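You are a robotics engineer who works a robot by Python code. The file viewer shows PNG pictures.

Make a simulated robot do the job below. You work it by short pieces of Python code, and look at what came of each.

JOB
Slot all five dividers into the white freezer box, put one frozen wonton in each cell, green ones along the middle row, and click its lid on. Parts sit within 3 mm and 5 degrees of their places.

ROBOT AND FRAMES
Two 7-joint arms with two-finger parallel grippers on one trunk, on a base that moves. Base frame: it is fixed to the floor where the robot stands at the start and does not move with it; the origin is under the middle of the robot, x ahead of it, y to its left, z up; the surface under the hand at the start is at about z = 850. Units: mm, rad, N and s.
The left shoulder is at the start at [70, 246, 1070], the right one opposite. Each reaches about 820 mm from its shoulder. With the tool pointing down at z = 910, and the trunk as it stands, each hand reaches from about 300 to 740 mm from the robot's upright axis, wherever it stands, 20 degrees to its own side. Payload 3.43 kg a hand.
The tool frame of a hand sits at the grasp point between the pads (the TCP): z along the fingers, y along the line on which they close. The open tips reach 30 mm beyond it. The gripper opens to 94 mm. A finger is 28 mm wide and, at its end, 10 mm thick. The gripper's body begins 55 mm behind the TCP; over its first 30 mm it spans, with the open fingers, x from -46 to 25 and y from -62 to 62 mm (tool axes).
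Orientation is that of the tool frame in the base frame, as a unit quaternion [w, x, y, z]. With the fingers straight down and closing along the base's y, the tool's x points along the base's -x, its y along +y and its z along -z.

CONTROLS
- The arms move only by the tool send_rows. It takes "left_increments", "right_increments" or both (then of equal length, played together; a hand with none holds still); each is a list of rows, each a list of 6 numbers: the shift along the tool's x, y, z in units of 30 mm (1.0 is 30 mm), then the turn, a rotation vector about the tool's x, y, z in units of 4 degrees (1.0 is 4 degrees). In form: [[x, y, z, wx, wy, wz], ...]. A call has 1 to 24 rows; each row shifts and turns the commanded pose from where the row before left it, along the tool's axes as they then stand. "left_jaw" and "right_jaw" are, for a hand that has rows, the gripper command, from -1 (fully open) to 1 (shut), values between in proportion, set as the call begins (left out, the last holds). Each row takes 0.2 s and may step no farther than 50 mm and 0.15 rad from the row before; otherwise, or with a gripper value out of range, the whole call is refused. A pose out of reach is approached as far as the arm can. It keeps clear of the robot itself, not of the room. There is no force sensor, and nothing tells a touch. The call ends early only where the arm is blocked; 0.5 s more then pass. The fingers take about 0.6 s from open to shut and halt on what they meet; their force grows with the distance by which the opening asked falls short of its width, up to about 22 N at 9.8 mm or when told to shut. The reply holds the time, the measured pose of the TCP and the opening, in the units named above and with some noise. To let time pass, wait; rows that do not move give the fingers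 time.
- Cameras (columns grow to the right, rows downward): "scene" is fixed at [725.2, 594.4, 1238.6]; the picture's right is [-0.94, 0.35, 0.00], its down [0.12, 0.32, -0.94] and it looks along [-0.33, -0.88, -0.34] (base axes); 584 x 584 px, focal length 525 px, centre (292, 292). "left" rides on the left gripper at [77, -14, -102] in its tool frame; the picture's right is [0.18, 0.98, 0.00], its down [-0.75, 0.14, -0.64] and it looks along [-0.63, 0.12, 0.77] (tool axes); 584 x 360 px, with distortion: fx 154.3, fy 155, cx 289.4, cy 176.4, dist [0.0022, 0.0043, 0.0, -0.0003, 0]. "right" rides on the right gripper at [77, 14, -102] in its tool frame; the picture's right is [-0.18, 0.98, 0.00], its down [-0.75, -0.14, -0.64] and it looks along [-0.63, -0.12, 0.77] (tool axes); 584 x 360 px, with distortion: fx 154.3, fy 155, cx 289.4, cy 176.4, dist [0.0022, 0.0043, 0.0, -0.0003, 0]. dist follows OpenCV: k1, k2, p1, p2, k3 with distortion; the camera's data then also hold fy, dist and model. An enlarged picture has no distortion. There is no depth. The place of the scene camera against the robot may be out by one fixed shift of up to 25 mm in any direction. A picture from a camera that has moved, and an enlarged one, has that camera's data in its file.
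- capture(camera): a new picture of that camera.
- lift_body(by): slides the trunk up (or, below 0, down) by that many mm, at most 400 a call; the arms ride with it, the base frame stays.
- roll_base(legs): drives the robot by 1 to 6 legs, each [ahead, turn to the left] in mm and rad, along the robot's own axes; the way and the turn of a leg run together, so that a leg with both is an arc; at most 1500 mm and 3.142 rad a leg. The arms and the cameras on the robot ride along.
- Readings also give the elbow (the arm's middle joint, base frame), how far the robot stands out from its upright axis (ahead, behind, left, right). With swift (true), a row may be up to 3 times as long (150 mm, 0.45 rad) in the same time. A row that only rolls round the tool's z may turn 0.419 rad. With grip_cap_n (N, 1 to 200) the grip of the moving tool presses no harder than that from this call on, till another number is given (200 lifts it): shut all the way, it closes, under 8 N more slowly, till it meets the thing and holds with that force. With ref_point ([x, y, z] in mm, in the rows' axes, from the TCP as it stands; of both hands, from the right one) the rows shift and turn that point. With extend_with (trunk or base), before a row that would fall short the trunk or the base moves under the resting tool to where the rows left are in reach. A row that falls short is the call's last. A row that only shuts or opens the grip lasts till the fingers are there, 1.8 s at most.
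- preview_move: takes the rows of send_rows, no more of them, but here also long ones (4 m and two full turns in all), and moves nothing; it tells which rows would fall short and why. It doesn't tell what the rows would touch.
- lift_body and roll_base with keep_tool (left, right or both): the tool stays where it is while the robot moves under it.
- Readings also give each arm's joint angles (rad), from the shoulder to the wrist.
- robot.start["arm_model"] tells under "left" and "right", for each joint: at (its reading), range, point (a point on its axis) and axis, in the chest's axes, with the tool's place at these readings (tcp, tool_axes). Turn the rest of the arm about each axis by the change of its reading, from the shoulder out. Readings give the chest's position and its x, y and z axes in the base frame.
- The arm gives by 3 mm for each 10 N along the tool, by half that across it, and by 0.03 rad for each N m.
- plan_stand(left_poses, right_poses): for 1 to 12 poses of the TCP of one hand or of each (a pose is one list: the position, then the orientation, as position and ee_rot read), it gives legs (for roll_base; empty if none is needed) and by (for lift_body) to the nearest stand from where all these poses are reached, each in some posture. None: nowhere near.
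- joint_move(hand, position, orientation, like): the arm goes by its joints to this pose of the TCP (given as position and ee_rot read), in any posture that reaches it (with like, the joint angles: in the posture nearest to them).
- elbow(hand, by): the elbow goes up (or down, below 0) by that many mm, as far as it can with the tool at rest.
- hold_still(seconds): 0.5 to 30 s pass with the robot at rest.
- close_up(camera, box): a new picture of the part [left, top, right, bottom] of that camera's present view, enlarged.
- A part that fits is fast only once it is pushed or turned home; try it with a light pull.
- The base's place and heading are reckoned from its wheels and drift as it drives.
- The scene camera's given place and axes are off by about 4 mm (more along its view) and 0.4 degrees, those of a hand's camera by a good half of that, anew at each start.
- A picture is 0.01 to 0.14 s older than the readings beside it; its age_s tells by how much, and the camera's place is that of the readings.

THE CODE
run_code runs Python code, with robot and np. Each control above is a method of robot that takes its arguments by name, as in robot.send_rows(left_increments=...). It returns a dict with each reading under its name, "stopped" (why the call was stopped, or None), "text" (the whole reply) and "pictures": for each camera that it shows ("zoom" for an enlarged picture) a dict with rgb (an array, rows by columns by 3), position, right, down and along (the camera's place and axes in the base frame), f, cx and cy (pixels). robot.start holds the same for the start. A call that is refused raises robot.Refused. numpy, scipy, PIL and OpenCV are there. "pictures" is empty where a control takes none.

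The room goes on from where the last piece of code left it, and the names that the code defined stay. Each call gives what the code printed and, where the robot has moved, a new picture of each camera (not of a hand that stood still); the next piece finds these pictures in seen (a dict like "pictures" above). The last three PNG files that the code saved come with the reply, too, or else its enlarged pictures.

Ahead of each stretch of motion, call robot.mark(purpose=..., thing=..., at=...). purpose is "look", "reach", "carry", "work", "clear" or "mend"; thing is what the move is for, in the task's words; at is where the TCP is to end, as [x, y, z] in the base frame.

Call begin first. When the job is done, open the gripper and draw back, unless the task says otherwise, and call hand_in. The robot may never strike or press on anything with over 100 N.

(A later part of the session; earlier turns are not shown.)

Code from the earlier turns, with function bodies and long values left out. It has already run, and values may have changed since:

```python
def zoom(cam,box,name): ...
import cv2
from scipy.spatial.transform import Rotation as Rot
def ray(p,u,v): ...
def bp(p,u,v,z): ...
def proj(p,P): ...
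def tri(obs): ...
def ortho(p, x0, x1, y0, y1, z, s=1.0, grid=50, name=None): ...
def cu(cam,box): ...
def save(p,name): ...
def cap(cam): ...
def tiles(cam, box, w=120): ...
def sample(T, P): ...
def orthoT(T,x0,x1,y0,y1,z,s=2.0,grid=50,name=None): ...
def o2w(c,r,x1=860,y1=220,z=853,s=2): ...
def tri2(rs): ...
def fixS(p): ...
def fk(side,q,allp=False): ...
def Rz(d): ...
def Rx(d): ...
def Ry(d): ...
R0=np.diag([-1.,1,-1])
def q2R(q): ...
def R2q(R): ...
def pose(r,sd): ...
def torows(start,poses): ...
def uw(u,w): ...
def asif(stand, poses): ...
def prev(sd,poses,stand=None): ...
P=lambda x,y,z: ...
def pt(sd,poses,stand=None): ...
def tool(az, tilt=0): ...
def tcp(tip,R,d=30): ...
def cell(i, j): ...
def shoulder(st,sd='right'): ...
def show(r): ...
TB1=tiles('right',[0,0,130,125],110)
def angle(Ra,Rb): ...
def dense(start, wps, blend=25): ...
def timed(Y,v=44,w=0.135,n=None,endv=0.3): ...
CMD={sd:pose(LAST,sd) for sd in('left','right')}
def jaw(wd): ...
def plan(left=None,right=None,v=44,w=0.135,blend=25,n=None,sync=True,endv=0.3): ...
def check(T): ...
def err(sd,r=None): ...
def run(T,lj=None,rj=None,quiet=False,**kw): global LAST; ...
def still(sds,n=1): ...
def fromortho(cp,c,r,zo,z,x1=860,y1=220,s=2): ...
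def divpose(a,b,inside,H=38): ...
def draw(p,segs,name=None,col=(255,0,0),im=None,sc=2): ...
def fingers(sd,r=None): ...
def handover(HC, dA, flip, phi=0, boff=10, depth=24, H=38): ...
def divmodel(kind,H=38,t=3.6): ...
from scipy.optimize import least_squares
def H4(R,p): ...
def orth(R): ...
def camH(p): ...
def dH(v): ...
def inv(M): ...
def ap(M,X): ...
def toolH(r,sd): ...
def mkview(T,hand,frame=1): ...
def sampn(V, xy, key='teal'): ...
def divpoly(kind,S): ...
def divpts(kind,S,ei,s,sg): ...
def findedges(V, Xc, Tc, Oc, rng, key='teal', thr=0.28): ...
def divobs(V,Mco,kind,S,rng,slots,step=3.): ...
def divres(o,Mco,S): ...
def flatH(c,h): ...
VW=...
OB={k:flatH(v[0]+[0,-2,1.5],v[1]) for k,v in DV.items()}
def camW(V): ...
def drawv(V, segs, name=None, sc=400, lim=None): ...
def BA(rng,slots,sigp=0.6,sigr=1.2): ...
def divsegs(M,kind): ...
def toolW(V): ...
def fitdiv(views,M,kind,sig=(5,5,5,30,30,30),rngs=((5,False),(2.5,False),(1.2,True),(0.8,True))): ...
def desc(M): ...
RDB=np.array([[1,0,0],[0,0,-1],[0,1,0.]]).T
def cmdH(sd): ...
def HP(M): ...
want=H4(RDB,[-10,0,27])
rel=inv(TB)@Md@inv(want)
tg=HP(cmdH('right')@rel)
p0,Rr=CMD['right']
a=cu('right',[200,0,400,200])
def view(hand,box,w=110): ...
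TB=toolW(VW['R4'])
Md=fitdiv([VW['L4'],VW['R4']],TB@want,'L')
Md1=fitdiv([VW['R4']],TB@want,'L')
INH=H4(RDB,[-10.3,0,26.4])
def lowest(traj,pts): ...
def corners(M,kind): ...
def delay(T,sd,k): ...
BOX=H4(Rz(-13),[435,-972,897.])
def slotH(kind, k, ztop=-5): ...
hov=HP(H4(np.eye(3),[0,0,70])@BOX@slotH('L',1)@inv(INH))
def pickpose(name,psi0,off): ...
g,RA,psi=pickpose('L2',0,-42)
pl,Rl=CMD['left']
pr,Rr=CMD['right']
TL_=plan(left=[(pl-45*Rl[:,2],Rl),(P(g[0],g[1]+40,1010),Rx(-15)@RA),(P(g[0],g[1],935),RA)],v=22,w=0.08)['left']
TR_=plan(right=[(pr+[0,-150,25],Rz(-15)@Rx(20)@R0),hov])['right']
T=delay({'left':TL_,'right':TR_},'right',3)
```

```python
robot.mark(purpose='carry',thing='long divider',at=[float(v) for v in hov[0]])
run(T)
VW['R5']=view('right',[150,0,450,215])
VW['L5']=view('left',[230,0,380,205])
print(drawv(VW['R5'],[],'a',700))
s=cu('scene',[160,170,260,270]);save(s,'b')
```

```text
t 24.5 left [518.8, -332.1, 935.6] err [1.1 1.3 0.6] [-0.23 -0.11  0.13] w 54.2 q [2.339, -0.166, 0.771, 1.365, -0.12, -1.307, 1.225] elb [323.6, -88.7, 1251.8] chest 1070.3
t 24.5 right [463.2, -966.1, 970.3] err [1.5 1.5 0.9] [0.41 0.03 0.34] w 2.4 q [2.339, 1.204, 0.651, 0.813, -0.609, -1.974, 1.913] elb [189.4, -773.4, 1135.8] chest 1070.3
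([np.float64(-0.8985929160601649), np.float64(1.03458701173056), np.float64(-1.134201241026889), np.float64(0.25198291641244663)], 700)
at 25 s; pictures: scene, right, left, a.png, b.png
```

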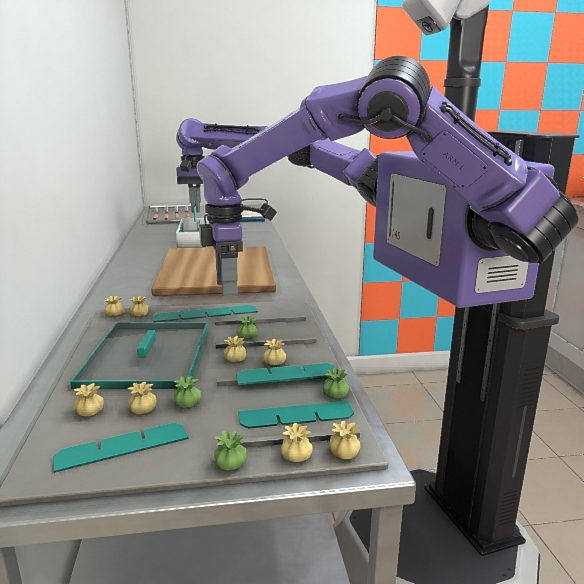

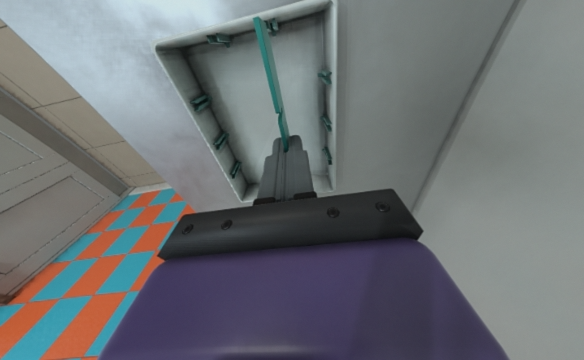

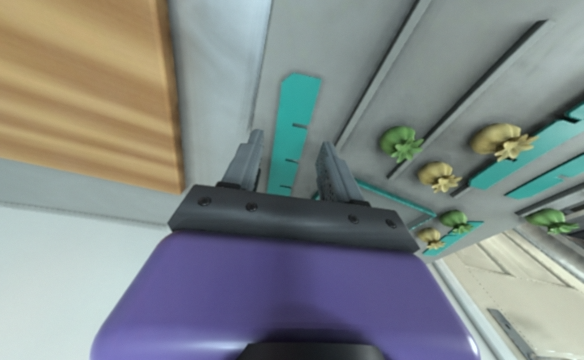

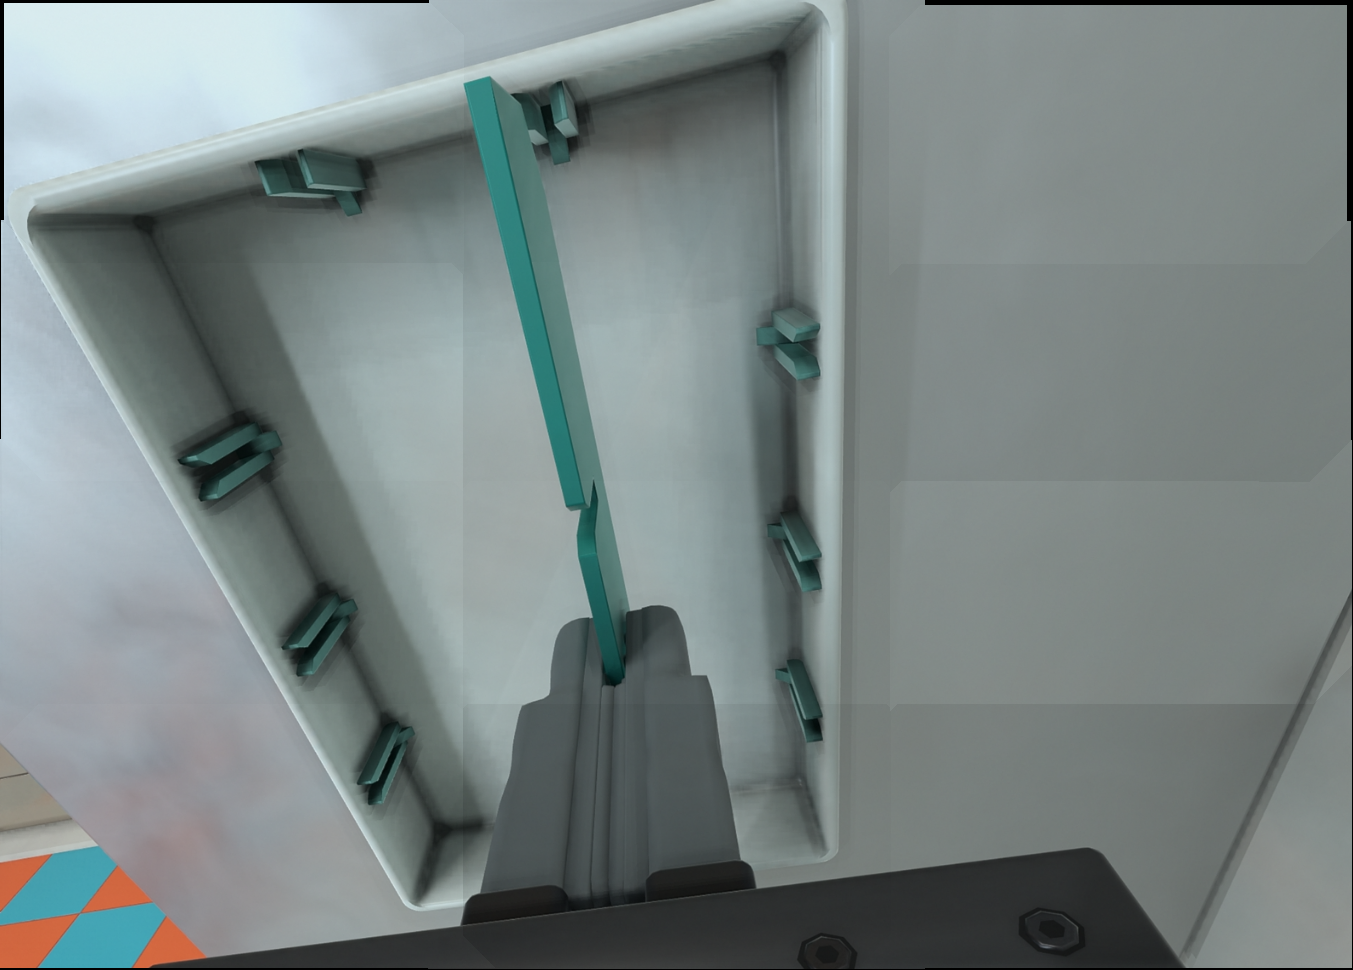

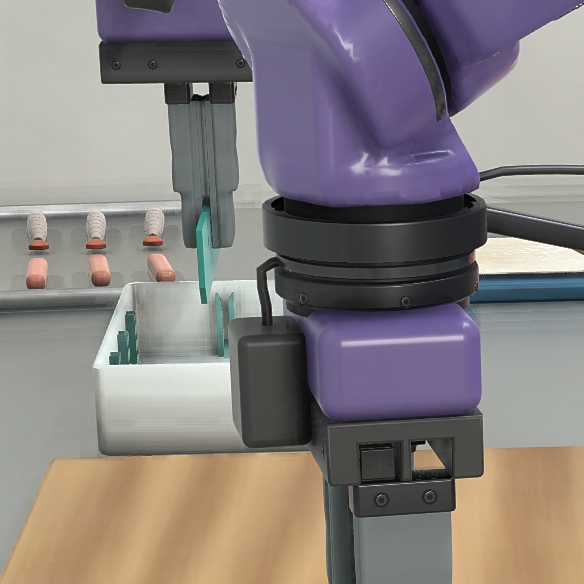

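```python
def crop(V,c,half,sc,segs=()):
    lim=[c[0]-half,c[0]+half,c[1]-half,c[1]+half]
    n=int(round(2*half*sc))
    gx,gy=np.meshgrid(lim[0]+(np.arange(n)+.5)/sc,lim[2]+(np.arange(n)+.5)/sc)
    im=np.ascontiguousarray(sample(V['T'],ap(V['C'],np.stack([gx,gy,np.ones_like(gx)],-1)*300)).clip(0,255).astype(np.uint8))
    Ci=inv(camW(V))
    for s in segs:
        Xc=ap(Ci,s)
        if (Xc[:,2]<10).any(): continue
        uv=(Xc[:,:2]/Xc[:,2:]-[lim[0],lim[2]])*sc-.5
        if np.abs(uv).max()<8000: cv2.polylines(im,[(uv*16).round().astype(np.int32)],False,(255,0,0),1,cv2.LINE_AA,4)
    return im
def sheet(ims,nc):
    while len(ims)%nc: ims.append(np.zeros_like(ims[0]))
    return np.vstack([np.hstack(ims[i:i+nc]) for i in range(0,len(ims),nc)])
l0=np.array([-0.8985929160601649,-1.134201241026889])
cs5=[l0+np.array(c)/700 for c in((312,182),(548,122),(790,343),(795,550),(800,700),(230,462),(320,635),(387,763))]
save(sheet([crop(VW['R5'],c,0.0875,2000) for c in cs5],4),'a')
```

```text
at 25 s; pictures: a.png
```

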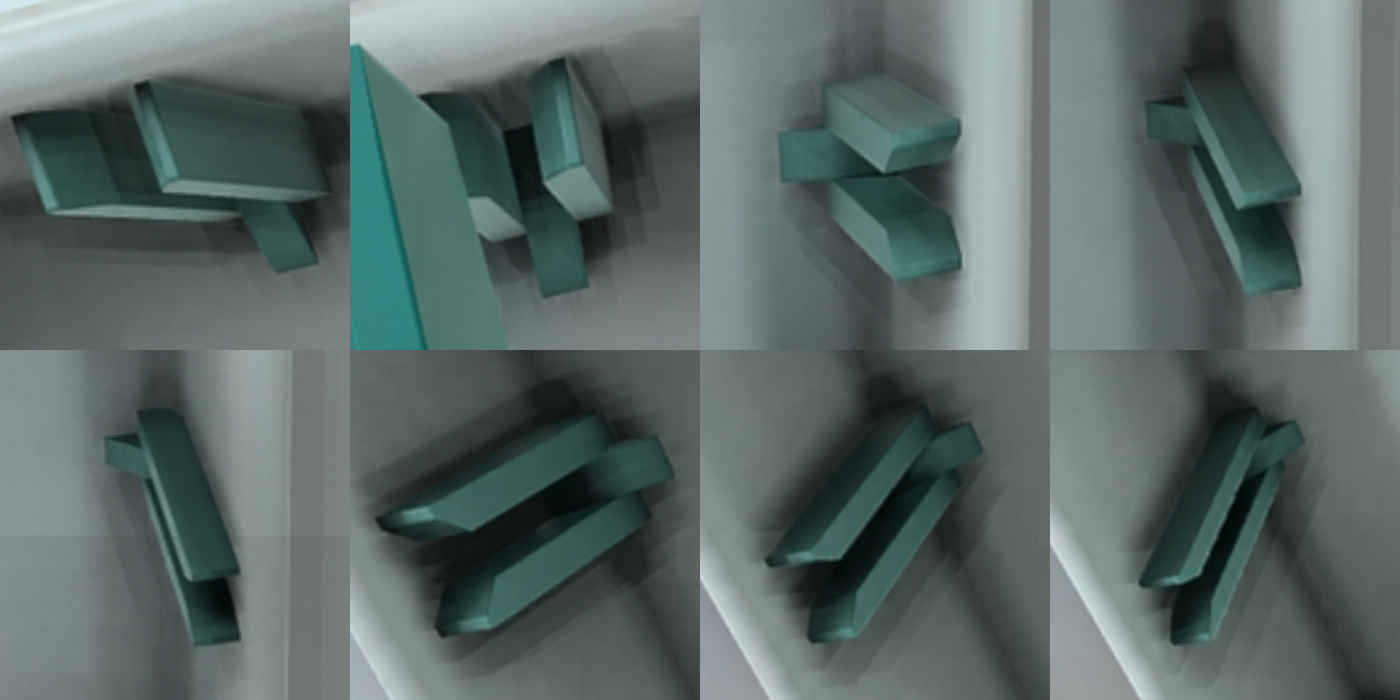

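```python
GD=[((-25,1),'y'),((25,1),'y'),((1,50),'x'),((1,0),'x'),((1,-50),'x'),((-1,50),'x'),((-1,0),'x'),((-1,-50),'x')]
BS=dict(a=4.,p=5.5,zt=36.,w=3.5,r=9.,hx=75.,hy=100.)
def gpt(gi,kind,sg,S=None):
    S=S or BS;(a,b),ax=GD[gi]
    lat,d,z={'toe':(sg*S['w']/2,S['r'],0),'rw':(sg*S['a'],0,S['zt']),'ri':(sg*S['a'],S['p'],S['zt'])}[kind]
    return np.array([a+lat,b*(S['hy']-d),z]) if ax=='y' else np.array([a*(S['hx']-d),b+lat,z])
pk=[(0,'toe',-1,277,273),(0,'toe',1,317,263),(0,'rw',-1,16,117),(0,'ri',-1,49,212),(0,'rw',1,143,81),(0,'ri',1,172,180),
(1,'toe',-1,543,297),(1,'toe',1,588,288),(1,'rw',1,565,57),(1,'ri',1,582,164),
(2,'toe',1,779,132),(2,'toe',-1,781,182),(2,'ri',1,891,134),(2,'rw',1,960,121),(2,'ri',-1,897,281),(2,'rw',-1,961,268),
(3,'toe',1,1146,103),(3,'toe',-1,1148,138),(3,'ri',1,1240,198),(3,'rw',1,1300,186),(3,'ri',-1,1247,294),(3,'rw',-1,1301,286),
(4,'toe',1,105,438),(4,'toe',-1,108,464),(4,'ri',1,191,578),(4,'rw',1,237,571),(4,'ri',-1,195,645),(4,'rw',-1,240,641),
(5,'toe',1,657,435),(5,'toe',-1,674,478),(5,'rw',1,377,517),(5,'ri',1,432,508),(5,'rw',-1,440,636),(5,'ri',-1,492,627),
(6,'toe',1,971,422),(6,'toe',-1,984,452),(6,'rw',1,766,561),(6,'ri',1,810,553),(6,'rw',-1,811,641),(6,'ri',-1,855,636),
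(7,'toe',1,1296,421),(7,'toe',-1,1305,441),(7,'rw',1,1140,581),(7,'ri',1,1179,576),(7,'rw',-1,1173,644),(7,'ri',-1,1212,640)]
mm=np.array([cs5[g_]-0.0875+np.array([u-350*(g_%4),v-350*(g_//4)])/2000 for g_,_,_,u,v in pk])
B0=H4(Rz(-13),[435,-972,853.]);sk=list(BS);Ci=inv(camW(VW['R5']))
def f(x):
    S=dict(zip(sk,x[6:]));X=ap(Ci@B0@dH(x[:6]),[gpt(g_,k,sg,S) for g_,k,sg,_,_ in pk])
    return np.r_[((X[:,:2]/X[:,2:]-mm)*800).ravel(),x[3:5]/4]
sol=least_squares(f,np.r_[np.zeros(6),[BS[k] for k in sk]]);BS.update(zip(sk,sol.x[6:]))
BOX=B0@dH(sol.x[:6]);print(desc(BOX),sol.x[:6].round(2),{k:round(float(v),2) for k,v in BS.items()},np.abs(sol.fun).mean(),np.abs(sol.fun).max())
def boxsegs(B,zr=44,wall=3):
    S=[]
    for hx,hy,z in((75,100,0),(75,100,zr),(75+wall,100+wall,zr)):
        c=[(hx,hy,z),(-hx,hy,z),(-hx,-hy,z),(hx,-hy,z)]
        for i in range(4):
            a_,b_=np.array(c[i],float),np.array(c[(i+1)%4],float);S.append(ap(B,[a_,b_]))
    for gi in range(8):
        S.append(ap(B,[gpt(gi,'toe',1),gpt(gi,'toe',-1)]))
        for sg in(1,-1): S.append(ap(B,[gpt(gi,'rw',sg),gpt(gi,'ri',sg)]))
    return S
TB=toolW(VW['R5'])
Md=fitdiv([VW['R5']],TB@INH,'L');print('in B',desc(inv(TB)@Md));print('in box',desc(inv(BOX)@Md))
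drawv(VW['R5'],boxsegs(BOX)+divsegs(Md,'L'),'a',900,[-0.92,0.4,-1.14,0.22])
VW['B1']=mkview(TB1,'right');drawv(VW['B1'],boxsegs(BOX),'b',800)
```

```text
([439.0, -965.9, 856.7], [[0.973, -0.23, 0.003], [0.23, 0.973, 0.0], [-0.003, 0.001, 1.0]]) [ 2.49  6.84  3.72  0.02 -3.16 -5.21] {'a': 4.71, 'p': 4.88, 'zt': 34.89, 'w': 3.65, 'r': 8.79, 'hx': 74.8, 'hy': 99.86} 0.4262522348329401 2.69202589434121
fit [(79, np.float64(0.16))]
in B ([-13.0, -1.6, 20.8], [[1.0, 0.002, -0.02], [-0.02, 0.114, -0.993], [0.0, 0.993, 0.114]])
in box ([23.9, -8.6, 91.4], [[-0.006, 1.0, 0.027], [0.118, -0.026, 0.993], [0.993, 0.009, -0.118]])
at 25 s; pictures: a.png, b.png
```

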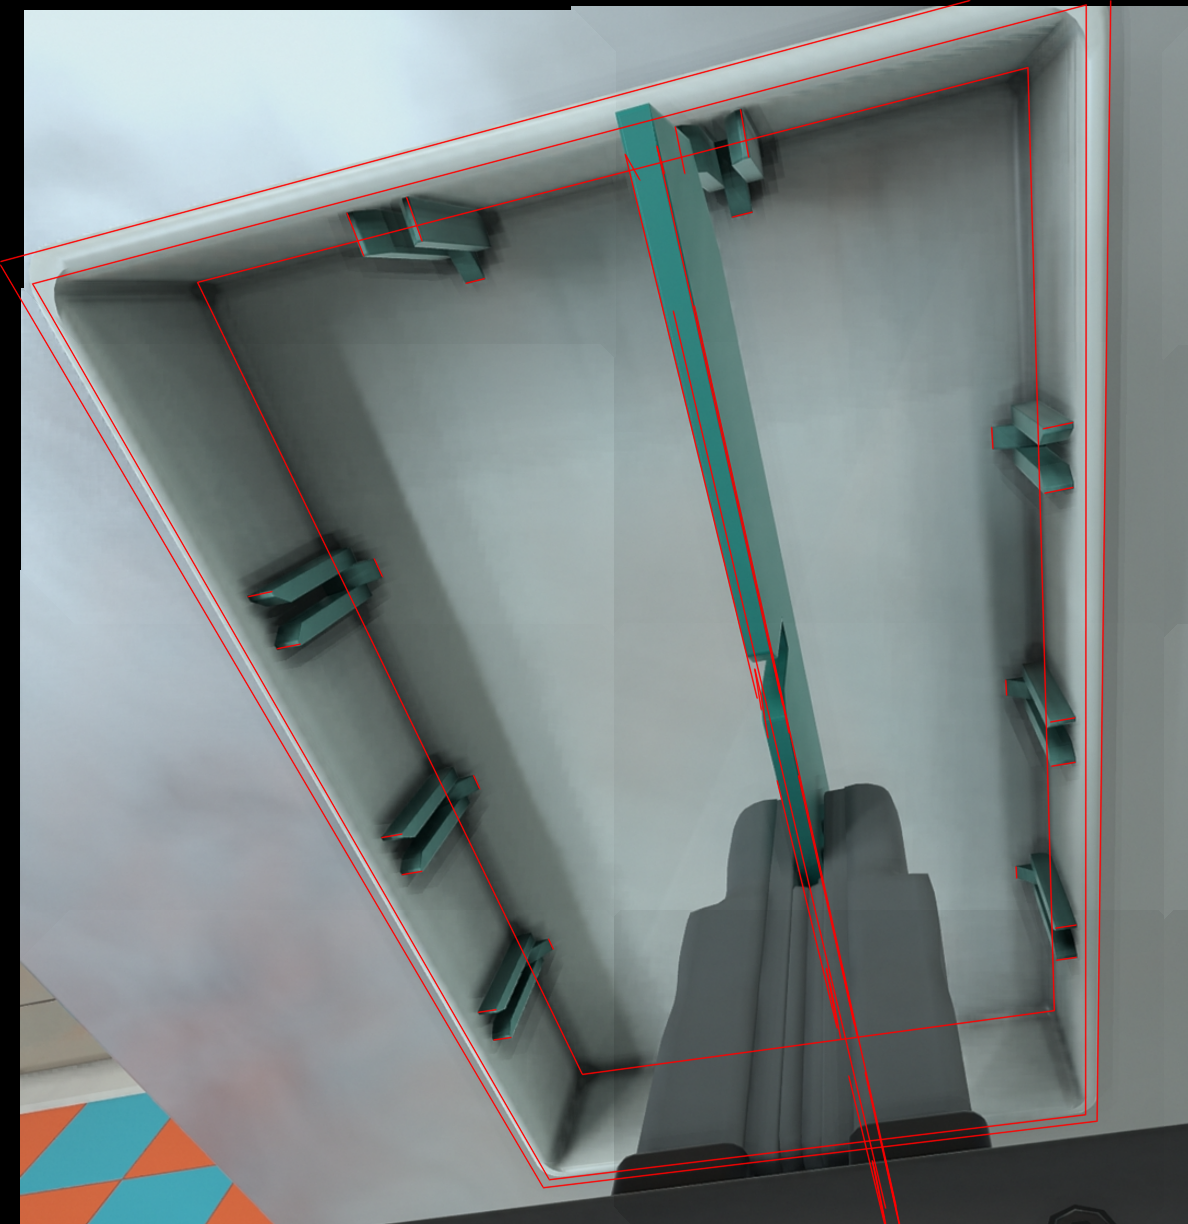

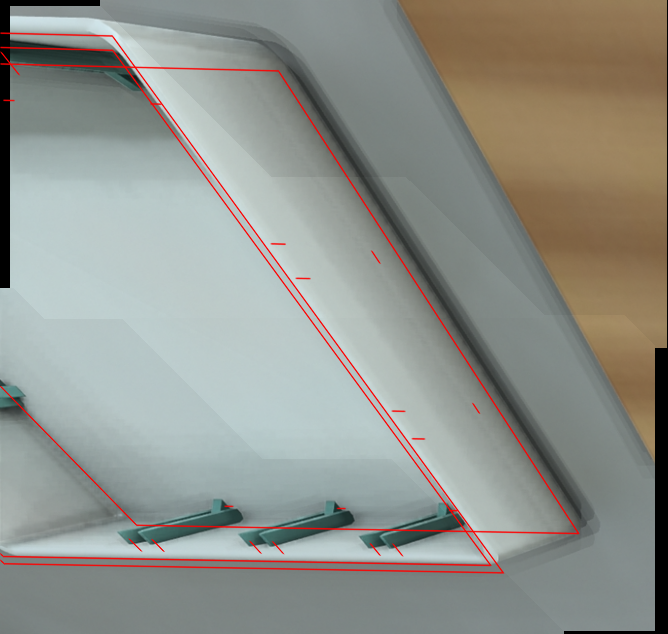

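```python
def slotH(kind,k,dz=0):
    if kind=='L': return H4(Rz(-90)@R0@RDB,[k*25,0,19+dz])
    return H4(R0@RDB,[0,k*50,19+dz])
def inhand(V,I0,kind):
    TB=toolW(V)
    M=fitdiv([V],TB@I0,kind,sig=(1.5,0.5,0.05,0.5,0.5,4),rngs=((1.2,False),(0.8,True)))
    return inv(TB)@M
print(desc(inhand(VW['R4'],INH,'L')),desc(inhand(VW['R5'],INH,'L')))
ims=[crop(VW[v],c,0.12,1800,divsegs(toolW(VW[v])@INH,'L')) for v in('R4','R5') for c in((-0.19,-0.97),(-0.06,-0.4))]
save(sheet(ims,2),'a')
def target(V,B,slot,I):
    return HP(cmdH('right')@inv(toolW(V))@B@slot@inv(I))
tg=target(VW['R5'],BOX,slotH('L',1),INH)
print(tg[0],CMD['right'][0],np.degrees(Rot.from_matrix(tg[1]@CMD['right'][1].T).as_rotvec()))
```

```text
fit [(85, np.float64(0.32))]
fit [(45, np.float64(0.25))]
([-10.4, -0.0, 26.0], [[1.0, -0.0, -0.001], [-0.001, -0.001, -1.0], [0.0, 1.0, -0.001]]) ([-10.8, -0.1, 25.6], [[1.0, -0.001, -0.004], [-0.004, -0.0, -1.0], [0.001, 1.0, -0.0]])
[ 462.76118319 -962.08884061  902.5389227 ] [ 461.67624748 -967.58776469  969.4       ] [-0.4012615  -0.13307656 -0.44990683]
at 25 s; pictures: a.png
```

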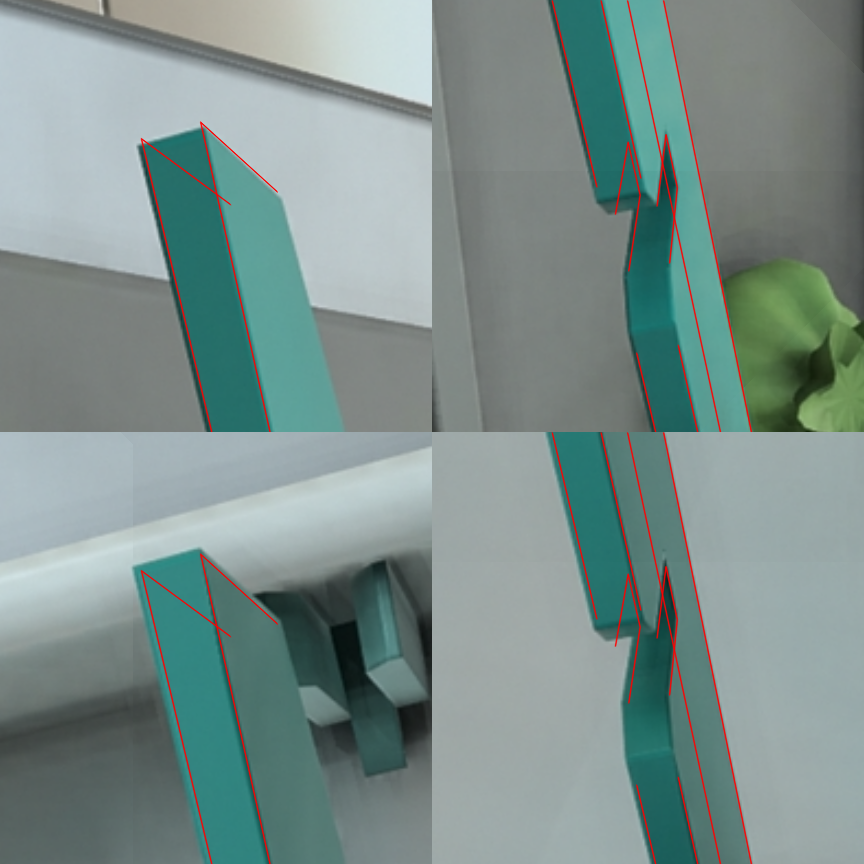

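```python
INH=H4(RDB,[-10.4,0,26.0])
tg=target(VW['R5'],BOX,slotH('L',1),INH)
up=lambda t,dz:(t[0]+[0,0,dz],t[1])
run(plan(right=[up(tg,48),up(tg,33)],v=14,blend=6))
VW['R6']=view('right',[130,0,370,200])
Md=toolW(VW['R6'])@INH
print('in box',desc(inv(BOX)@Md))
print(drawv(VW['R6'],boxsegs(BOX,43)+divsegs(Md,'L'),'a',900))
s=cu('scene',[165,190,235,260]);save(s,'b')
```

```text
t 25.8 right [462.7, -961.3, 934.4] err [-0.1  0.7 -0.7] [0.26 0.31 0.21] w 2.4 q [2.323, 1.244, 0.621, 0.895, -0.668, -1.866, 1.908] elb [184.2, -779.4, 1128.7] chest 1070.3
in box ([24.1, -2.2, 52.8], [[-0.001, 1.0, -0.002], [0.006, 0.002, 1.0], [1.0, 0.001, -0.006]])
([np.float64(-1.0248762226784205), np.float64(0.5223917022574741), np.float64(-1.1335928945127145), np.float64(0.1553386211104332)], 900)
at 26 s; pictures: scene, right, a.png, b.png
```

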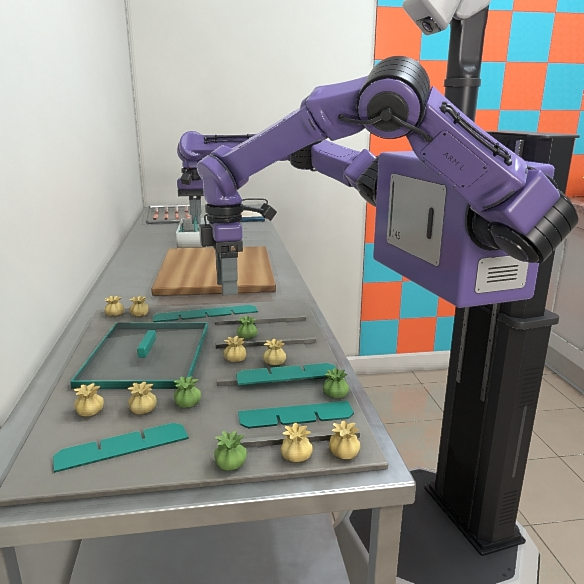

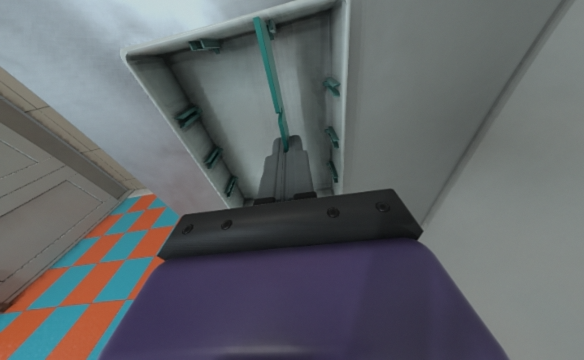

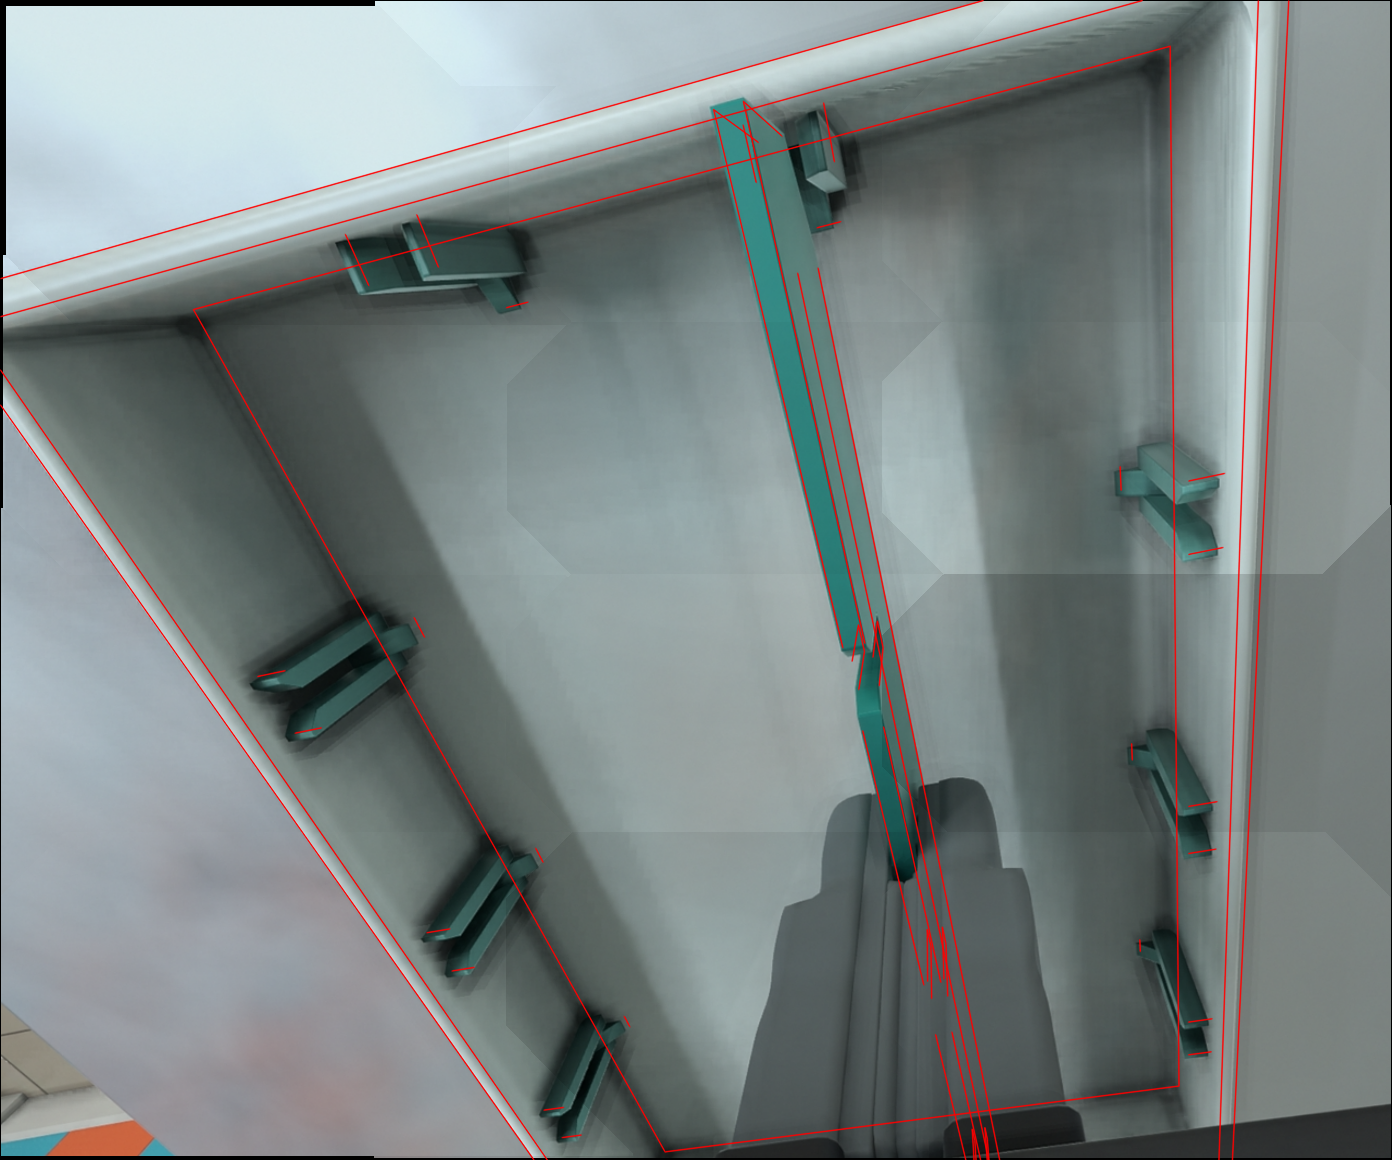

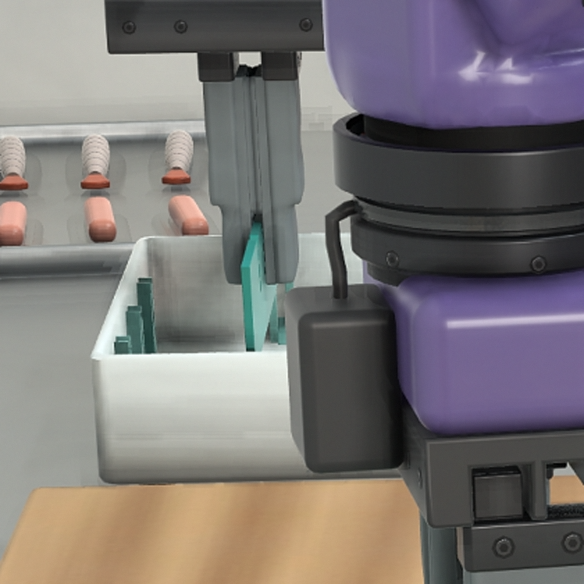

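```python
from scipy.spatial import ConvexHull
GS=dict(ai=1.8,ao=5.1,a=4.7,p=4.9,zt=34.9,zc=29.,w=3.6,r=8.8,hx=75.,hy=100.)
GALL=GD+[((-25,-1),'y'),((25,-1),'y')]
def gpieces(S):
    out=[]
    for (a,b),ax in GALL:
        def Tm(lat,d,z): return [a+lat,b*(S['hy']-d),z] if ax=='y' else [a*(S['hx']-d),b+lat,z]
        for sg in(1,-1):
            out.append([Tm(sg*l,d,z) for d in(0,S['p']) for l,z in((S['ai'],0),(S['ao'],0),(S['ao'],S['zt']-1),(S['a'],S['zt']),(S['ai'],S['zc']))])
        v=[Tm(sg*S['w']/2,d,z) for sg in(1,-1) for d,z in((0,0),(S['r'],0),(0,S['r']))]
        out.append(v+v[:4])
    return np.array(out)
def findedges2(V,Xc,Tc,nn,rng,hi0,lo0,thr):
    n0=Xc[:,:2]/Xc[:,2:]
    K=41;half=rng/Xc[:,2]+3/800;ss=np.linspace(-1,1,K)[None]*half[:,None]
    pr=sampn(V,n0[:,None]+ss[...,None]*nn[:,None])
    ok=np.zeros(len(Xc),bool);d=np.zeros(len(Xc))
    for i in np.where(np.isfinite(pr).all(1)&(Xc[:,2]>20))[0]:
        f=pr[i];gr=-np.gradient(f);j=int(np.argmax(gr[2:-2]))+2;kk=max(2,int(round(3/800/(ss[i,1]-ss[i,0]))))
        a,b=max(0,j-kk),min(K-1,j+kk);hi,lo=f[a],f[b]
        if hi-lo<thr or hi<hi0 or lo>lo0: continue
        wv=np.clip(gr[a:b+1],0,None)**2;d[i]=(wv*ss[i,a:b+1]).sum()/wv.sum();ok[i]=True
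    return ok,n0+d[:,None]*nn
def hullobs(V,Mco,pieces,rng,occ=(),step=2.,use=None):
    Xc=ap(Mco,pieces.reshape(-1,3)).reshape(pieces.shape);N=Xc[...,:2]/np.maximum(Xc[...,2:],1)
    hs=[ConvexHull(n,qhull_options='QJ') for n in N]
    eqs=[h.equations for h in hs]
    for o in occ:
        oc=ap(Mco,o)
        if (oc[:,2]>5).all():
            e=ConvexHull(oc[:,:2]/oc[:,2:],qhull_options='QJ').equations.copy();e[:,2]-=0.008;eqs.append(e)
    rec=[]
    for k,h in enumerate(hs):
        if (Xc[k,:,2]<20).any() or (use is not None and k not in use): continue
        vs=h.vertices
        for i,j in zip(vs,np.roll(vs,-1)):
            d=N[k,j]-N[k,i];Lp=np.linalg.norm(d)*800
            if Lp<9: continue
            n=max(1,int(min(Lp/6,np.linalg.norm(pieces[k,j]-pieces[k,i])/step)));nn=np.array([d[1],-d[0]])/np.linalg.norm(d)
            for s in (np.arange(n)+.5)/n: rec.append((k,i,j,s,*nn))
    rec=np.array(rec);k,i,j=rec[:,:3].T.astype(int);s=rec[:,3];nn=rec[:,4:]
    X=Xc[k,i]+(Xc[k,j]-Xc[k,i])*s[:,None];q=X[:,:2]/X[:,2:]+nn*3/800
    free=np.ones(len(q),bool)
    for e in eqs: free&=~((q@e[:,:2].T+e[:,2])<0).all(1)
    k,i,j,s,nn,X=k[free],i[free],j[free],s[free],nn[free],X[free]
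    ok,m=findedges2(V,X,None,nn,rng,0.2,0.24,0.12)
    return dict(k=k[ok],i=i[ok],j=j[ok],s=s[ok],nn=nn[ok],m=m[ok])
def hullres(o,Mco,pieces):
    X=ap(Mco,pieces[o['k'],o['i']]*(1-o['s'][:,None])+pieces[o['k'],o['j']]*o['s'][:,None])
    return ((X[:,:2]/X[:,2:]-o['m'])*o['nn']).sum(1)*800
rob=lambda e,c=1.0:np.sign(e)*np.sqrt(np.log1p((e/c)**2))*c
def boxpts(x0,x1,y0,y1,z0,z1): return np.array([[x,y,z] for x in(x0,x1) for y in(y0,y1) for z in(z0,z1)],float)
def handocc(V,wd,I=None,kind=None):
    Tt=toolW(V);o=[ap(Tt,boxpts(-15,15,sg*(wd/2-1),sg*(wd/2+14),-60,31)) for sg in(1,-1)]+[ap(Tt,boxpts(-46,25,-62,62,-70,-55))]
    if I is not None:
        hl=100 if kind=='L' else 75;o.append(ap(Tt@I,boxpts(-hl,hl,-19,19,-1.5,1.5)))
    return o
PLACED=[]
def allpieces(S=None):
    pc=list(gpieces(S or GS))
    for kind,k in PLACED:
        hl=99.5 if kind=='L' else 74.5
        v=ap(slotH(kind,k),boxpts(-hl,hl,-19,19,-1.5,1.5));pc.append(np.vstack([v,v[:2]]))
    return np.array(pc)
def fitbox(V,B,occ=(),shape=False,rngs=(3,1.5,0.8,0.6),sig=(6,6,3,4,4,20)):
    x=np.zeros(6);Ci=inv(camW(V));sk=list(GS) if shape else [];g0=np.array([GS[k] for k in sk])
    x=np.r_[x,g0]
    for rng in rngs:
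        Bc=B@dH(x[:6]);S={**GS,**dict(zip(sk,x[6:]))};pc=allpieces(S)
        o=hullobs(V,Ci@Bc,pc,rng,[ap(inv(Bc),q) for q in occ])
        def f(x):
            pcs=allpieces({**GS,**dict(zip(sk,x[6:]))}) if shape else pc
            return np.r_[rob(hullres(o,Ci@B@dH(x[:6]),pcs),1.5 if rng>1 else 0.8),x[:6]/np.array(sig),(x[6:]-g0)/0.7]
        x=least_squares(f,x).x
    if shape: GS.update(zip(sk,x[6:]))
    Bc=B@dH(x[:6]);e=hullres(o,Ci@Bc,allpieces())
    print('box fit',len(e),np.median(np.abs(e)).round(2),'shift',x[:6].round(2))
    return Bc
def piecesegs(V,B,pc):
    Ci=inv(camW(V));S=[]
    for v in pc:
        w_=ap(B,v);c=ap(Ci,w_)
        if (c[:,2]<10).any(): continue
        h=ConvexHull(c[:,:2]/c[:,2:],qhull_options='QJ').vertices;S.append(w_[np.r_[h,h[0]]])
    return S
B5=fitbox(VW['R5'],BOX,handocc(VW['R5'],3,INH,'L'),shape=True);print({k:round(float(v),2) for k,v in GS.items()})
B6=fitbox(VW['R6'],BOX,handocc(VW['R6'],3,INH,'L'))
print(desc(B5),desc(B6))
I6=inhand(VW['R6'],INH,'L');print(desc(I6))
print('in box',desc(inv(B6)@toolW(VW['R6'])@INH))
drawv(VW['R6'],piecesegs(VW['R6'],B6,allpieces()),'a',900)
```

```text
box fit 198 0.2 shift [-0.06 -0.11  0.06  0.47  0.99  0.15]
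{'ai': 1.81, 'ao': 4.91, 'a': 4.39, 'p': 4.84, 'zt': 35.23, 'zc': 29.82, 'w': 3.63, 'r': 8.84, 'hx': 74.9, 'hy': 100.02}
box fit 209 0.24 shift [-1.11 -0.62  0.93  2.79  3.13  0.67]
([438.9, -966.0, 856.8], [[0.973, -0.23, 0.002], [0.23, 0.973, 0.0], [-0.002, 0.0, 1.0]]) ([437.7, -966.2, 857.6], [[0.973, -0.229, 0.0], [0.229, 0.973, 0.003], [-0.001, -0.003, 1.0]])
fit [(45, np.float64(0.29))]
([-10.8, -0.1, 25.4], [[1.0, -0.001, -0.004], [-0.004, -0.0, -1.0], [0.001, 1.0, -0.0]])
in box ([25.1, -1.5, 51.9], [[0.0, 1.0, -0.004], [0.002, 0.004, 1.0], [1.0, -0.0, -0.002]])
at 26 s; pictures: a.png
```

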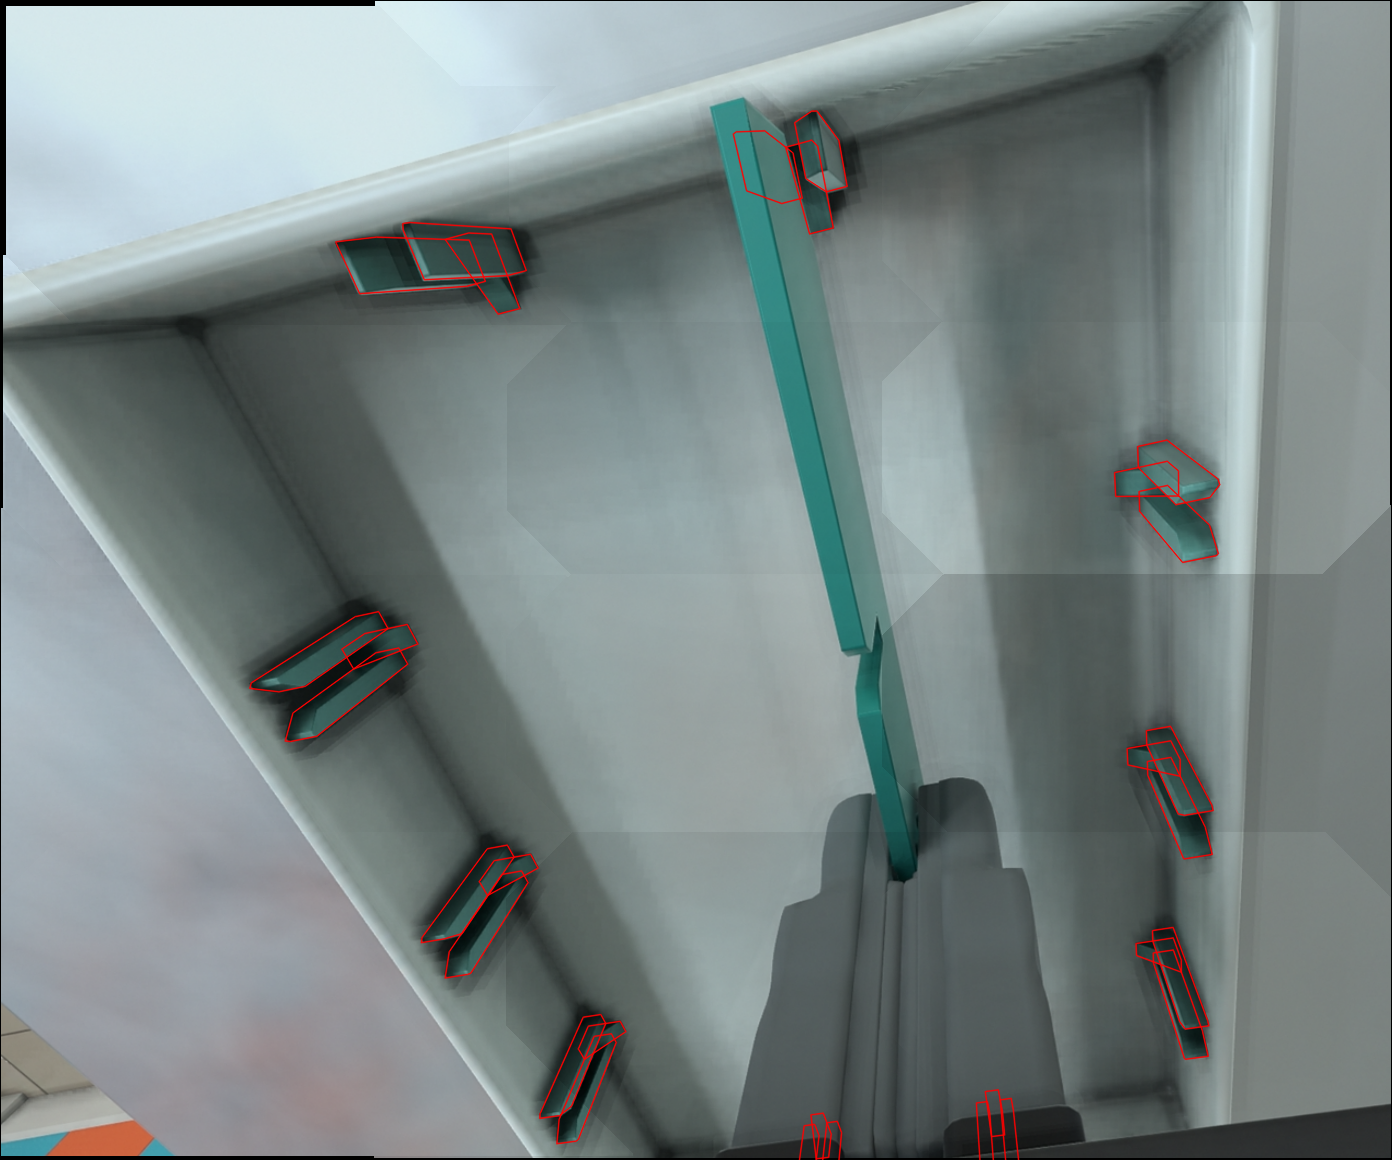

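```python
BOX=B6
tg=target(VW['R6'],B6,slotH('L',1),H4(RDB,[-10.6,0,25.8]))
robot.mark(purpose='work',thing='long divider',at=[float(v) for v in tg[0]])
run(plan(right=[up(tg,30),up(tg,0)],v=7,blend=2))
def seatcheck(name,kind,I,box=[120,0,380,200],wd=3,pic='a'):
    V=VW[name]=view('right',box)
    B=fitbox(V,BOX,handocc(V,wd,I,kind))
    I2=inhand(V,I,kind);print('in hand',desc(I2))
    print('box',desc(B));print('in box',desc(inv(B)@toolW(V)@I2))
    drawv(V,piecesegs(V,B,allpieces())+divsegs(toolW(V)@I2,kind),pic,800)
    return B,I2
B7,I7=seatcheck('R7','L',INH)
s=cu('scene',[165,190,235,260]);save(s,'b')
```

```text
t 27.4 right [464.8, -960.7, 902.7] err [ 1.6 -0.2  0.7] [0.11 0.41 0.2 ] w 2.4 q [2.278, 1.262, 0.602, 0.929, -0.695, -1.766, 1.873] elb [179.6, -780.3, 1117.9] chest 1070.8
box fit 188 0.21 shift [-0.19  0.54 -0.45 -0.84 -0.42  2.9 ]
fit [(39, np.float64(0.18))]
in hand ([-11.0, -0.1, 25.3], [[1.0, -0.001, -0.004], [-0.004, -0.0, -1.0], [0.001, 1.0, -0.0]])
box ([437.7, -965.7, 857.2], [[0.974, -0.227, 0.0], [0.227, 0.974, 0.002], [-0.001, -0.002, 1.0]])
in box ([24.7, -0.5, 20.6], [[0.0, 1.0, 0.001], [0.001, -0.001, 1.0], [1.0, -0.0, -0.001]])
at 27 s; pictures: scene, right, a.png, b.png
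```

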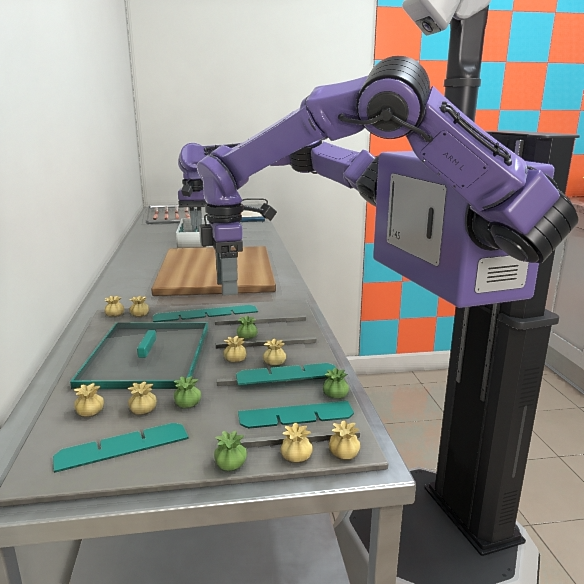

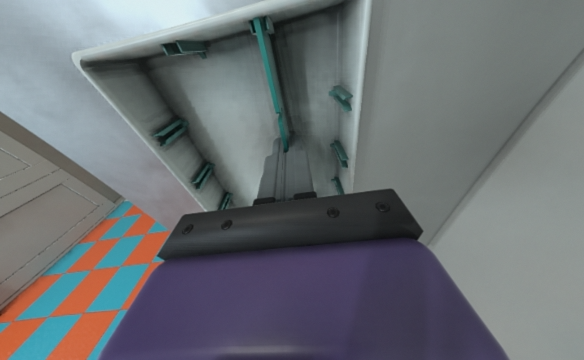

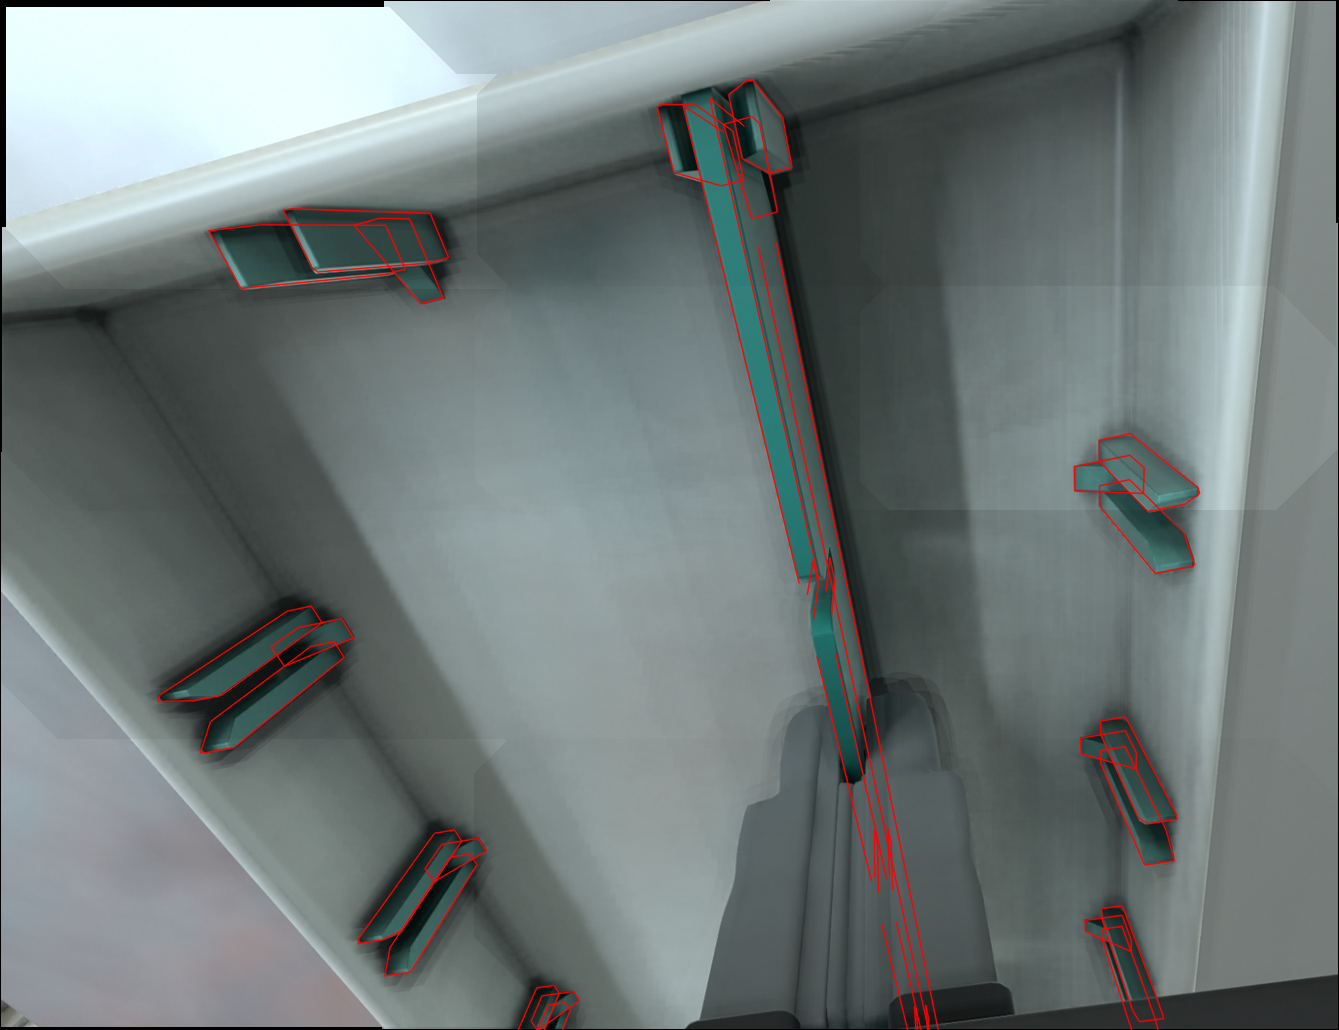

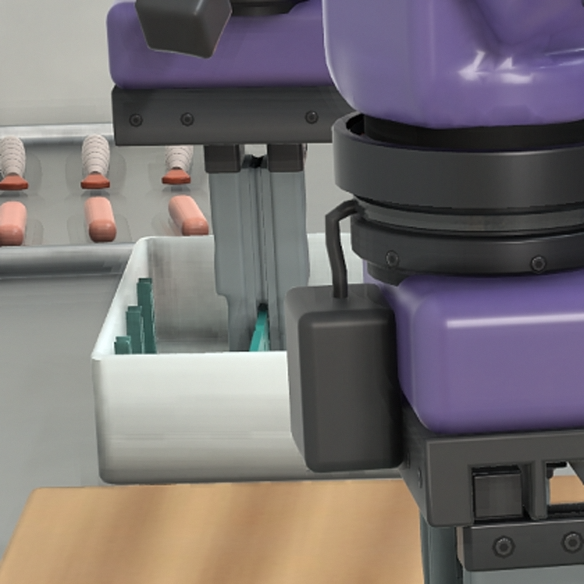

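```python
run(plan(right=[up(tg,-4.5)],v=4))
B8,I8=seatcheck('R8','L',INH)
```

```text
t 28.4 right [464.7, -960.7, 902.7] err [ 1.5 -0.2  5.2] [-0.09  0.11  0.27] w 2.4 q [2.269, 1.258, 0.602, 0.922, -0.691, -1.758, 1.864] elb [182.1, -780.9, 1119.0] chest 1069.7
box fit 188 0.22 shift [ 0.79  1.38  0.08  0.02 -1.66  0.76]
fit [(39, np.float64(0.16))]
in hand ([-9.4, -0.1, 25.1], [[1.0, -0.001, -0.005], [-0.005, -0.0, -1.0], [0.001, 1.0, -0.0]])
box ([438.8, -965.1, 857.7], [[0.974, -0.229, 0.002], [0.229, 0.974, 0.003], [-0.002, -0.002, 1.0]])
in box ([24.7, 1.1, 20.8], [[0.001, 1.0, 0.001], [-0.002, -0.001, 1.0], [1.0, -0.001, 0.002]])
at 28 s; pictures: scene, a.png
```

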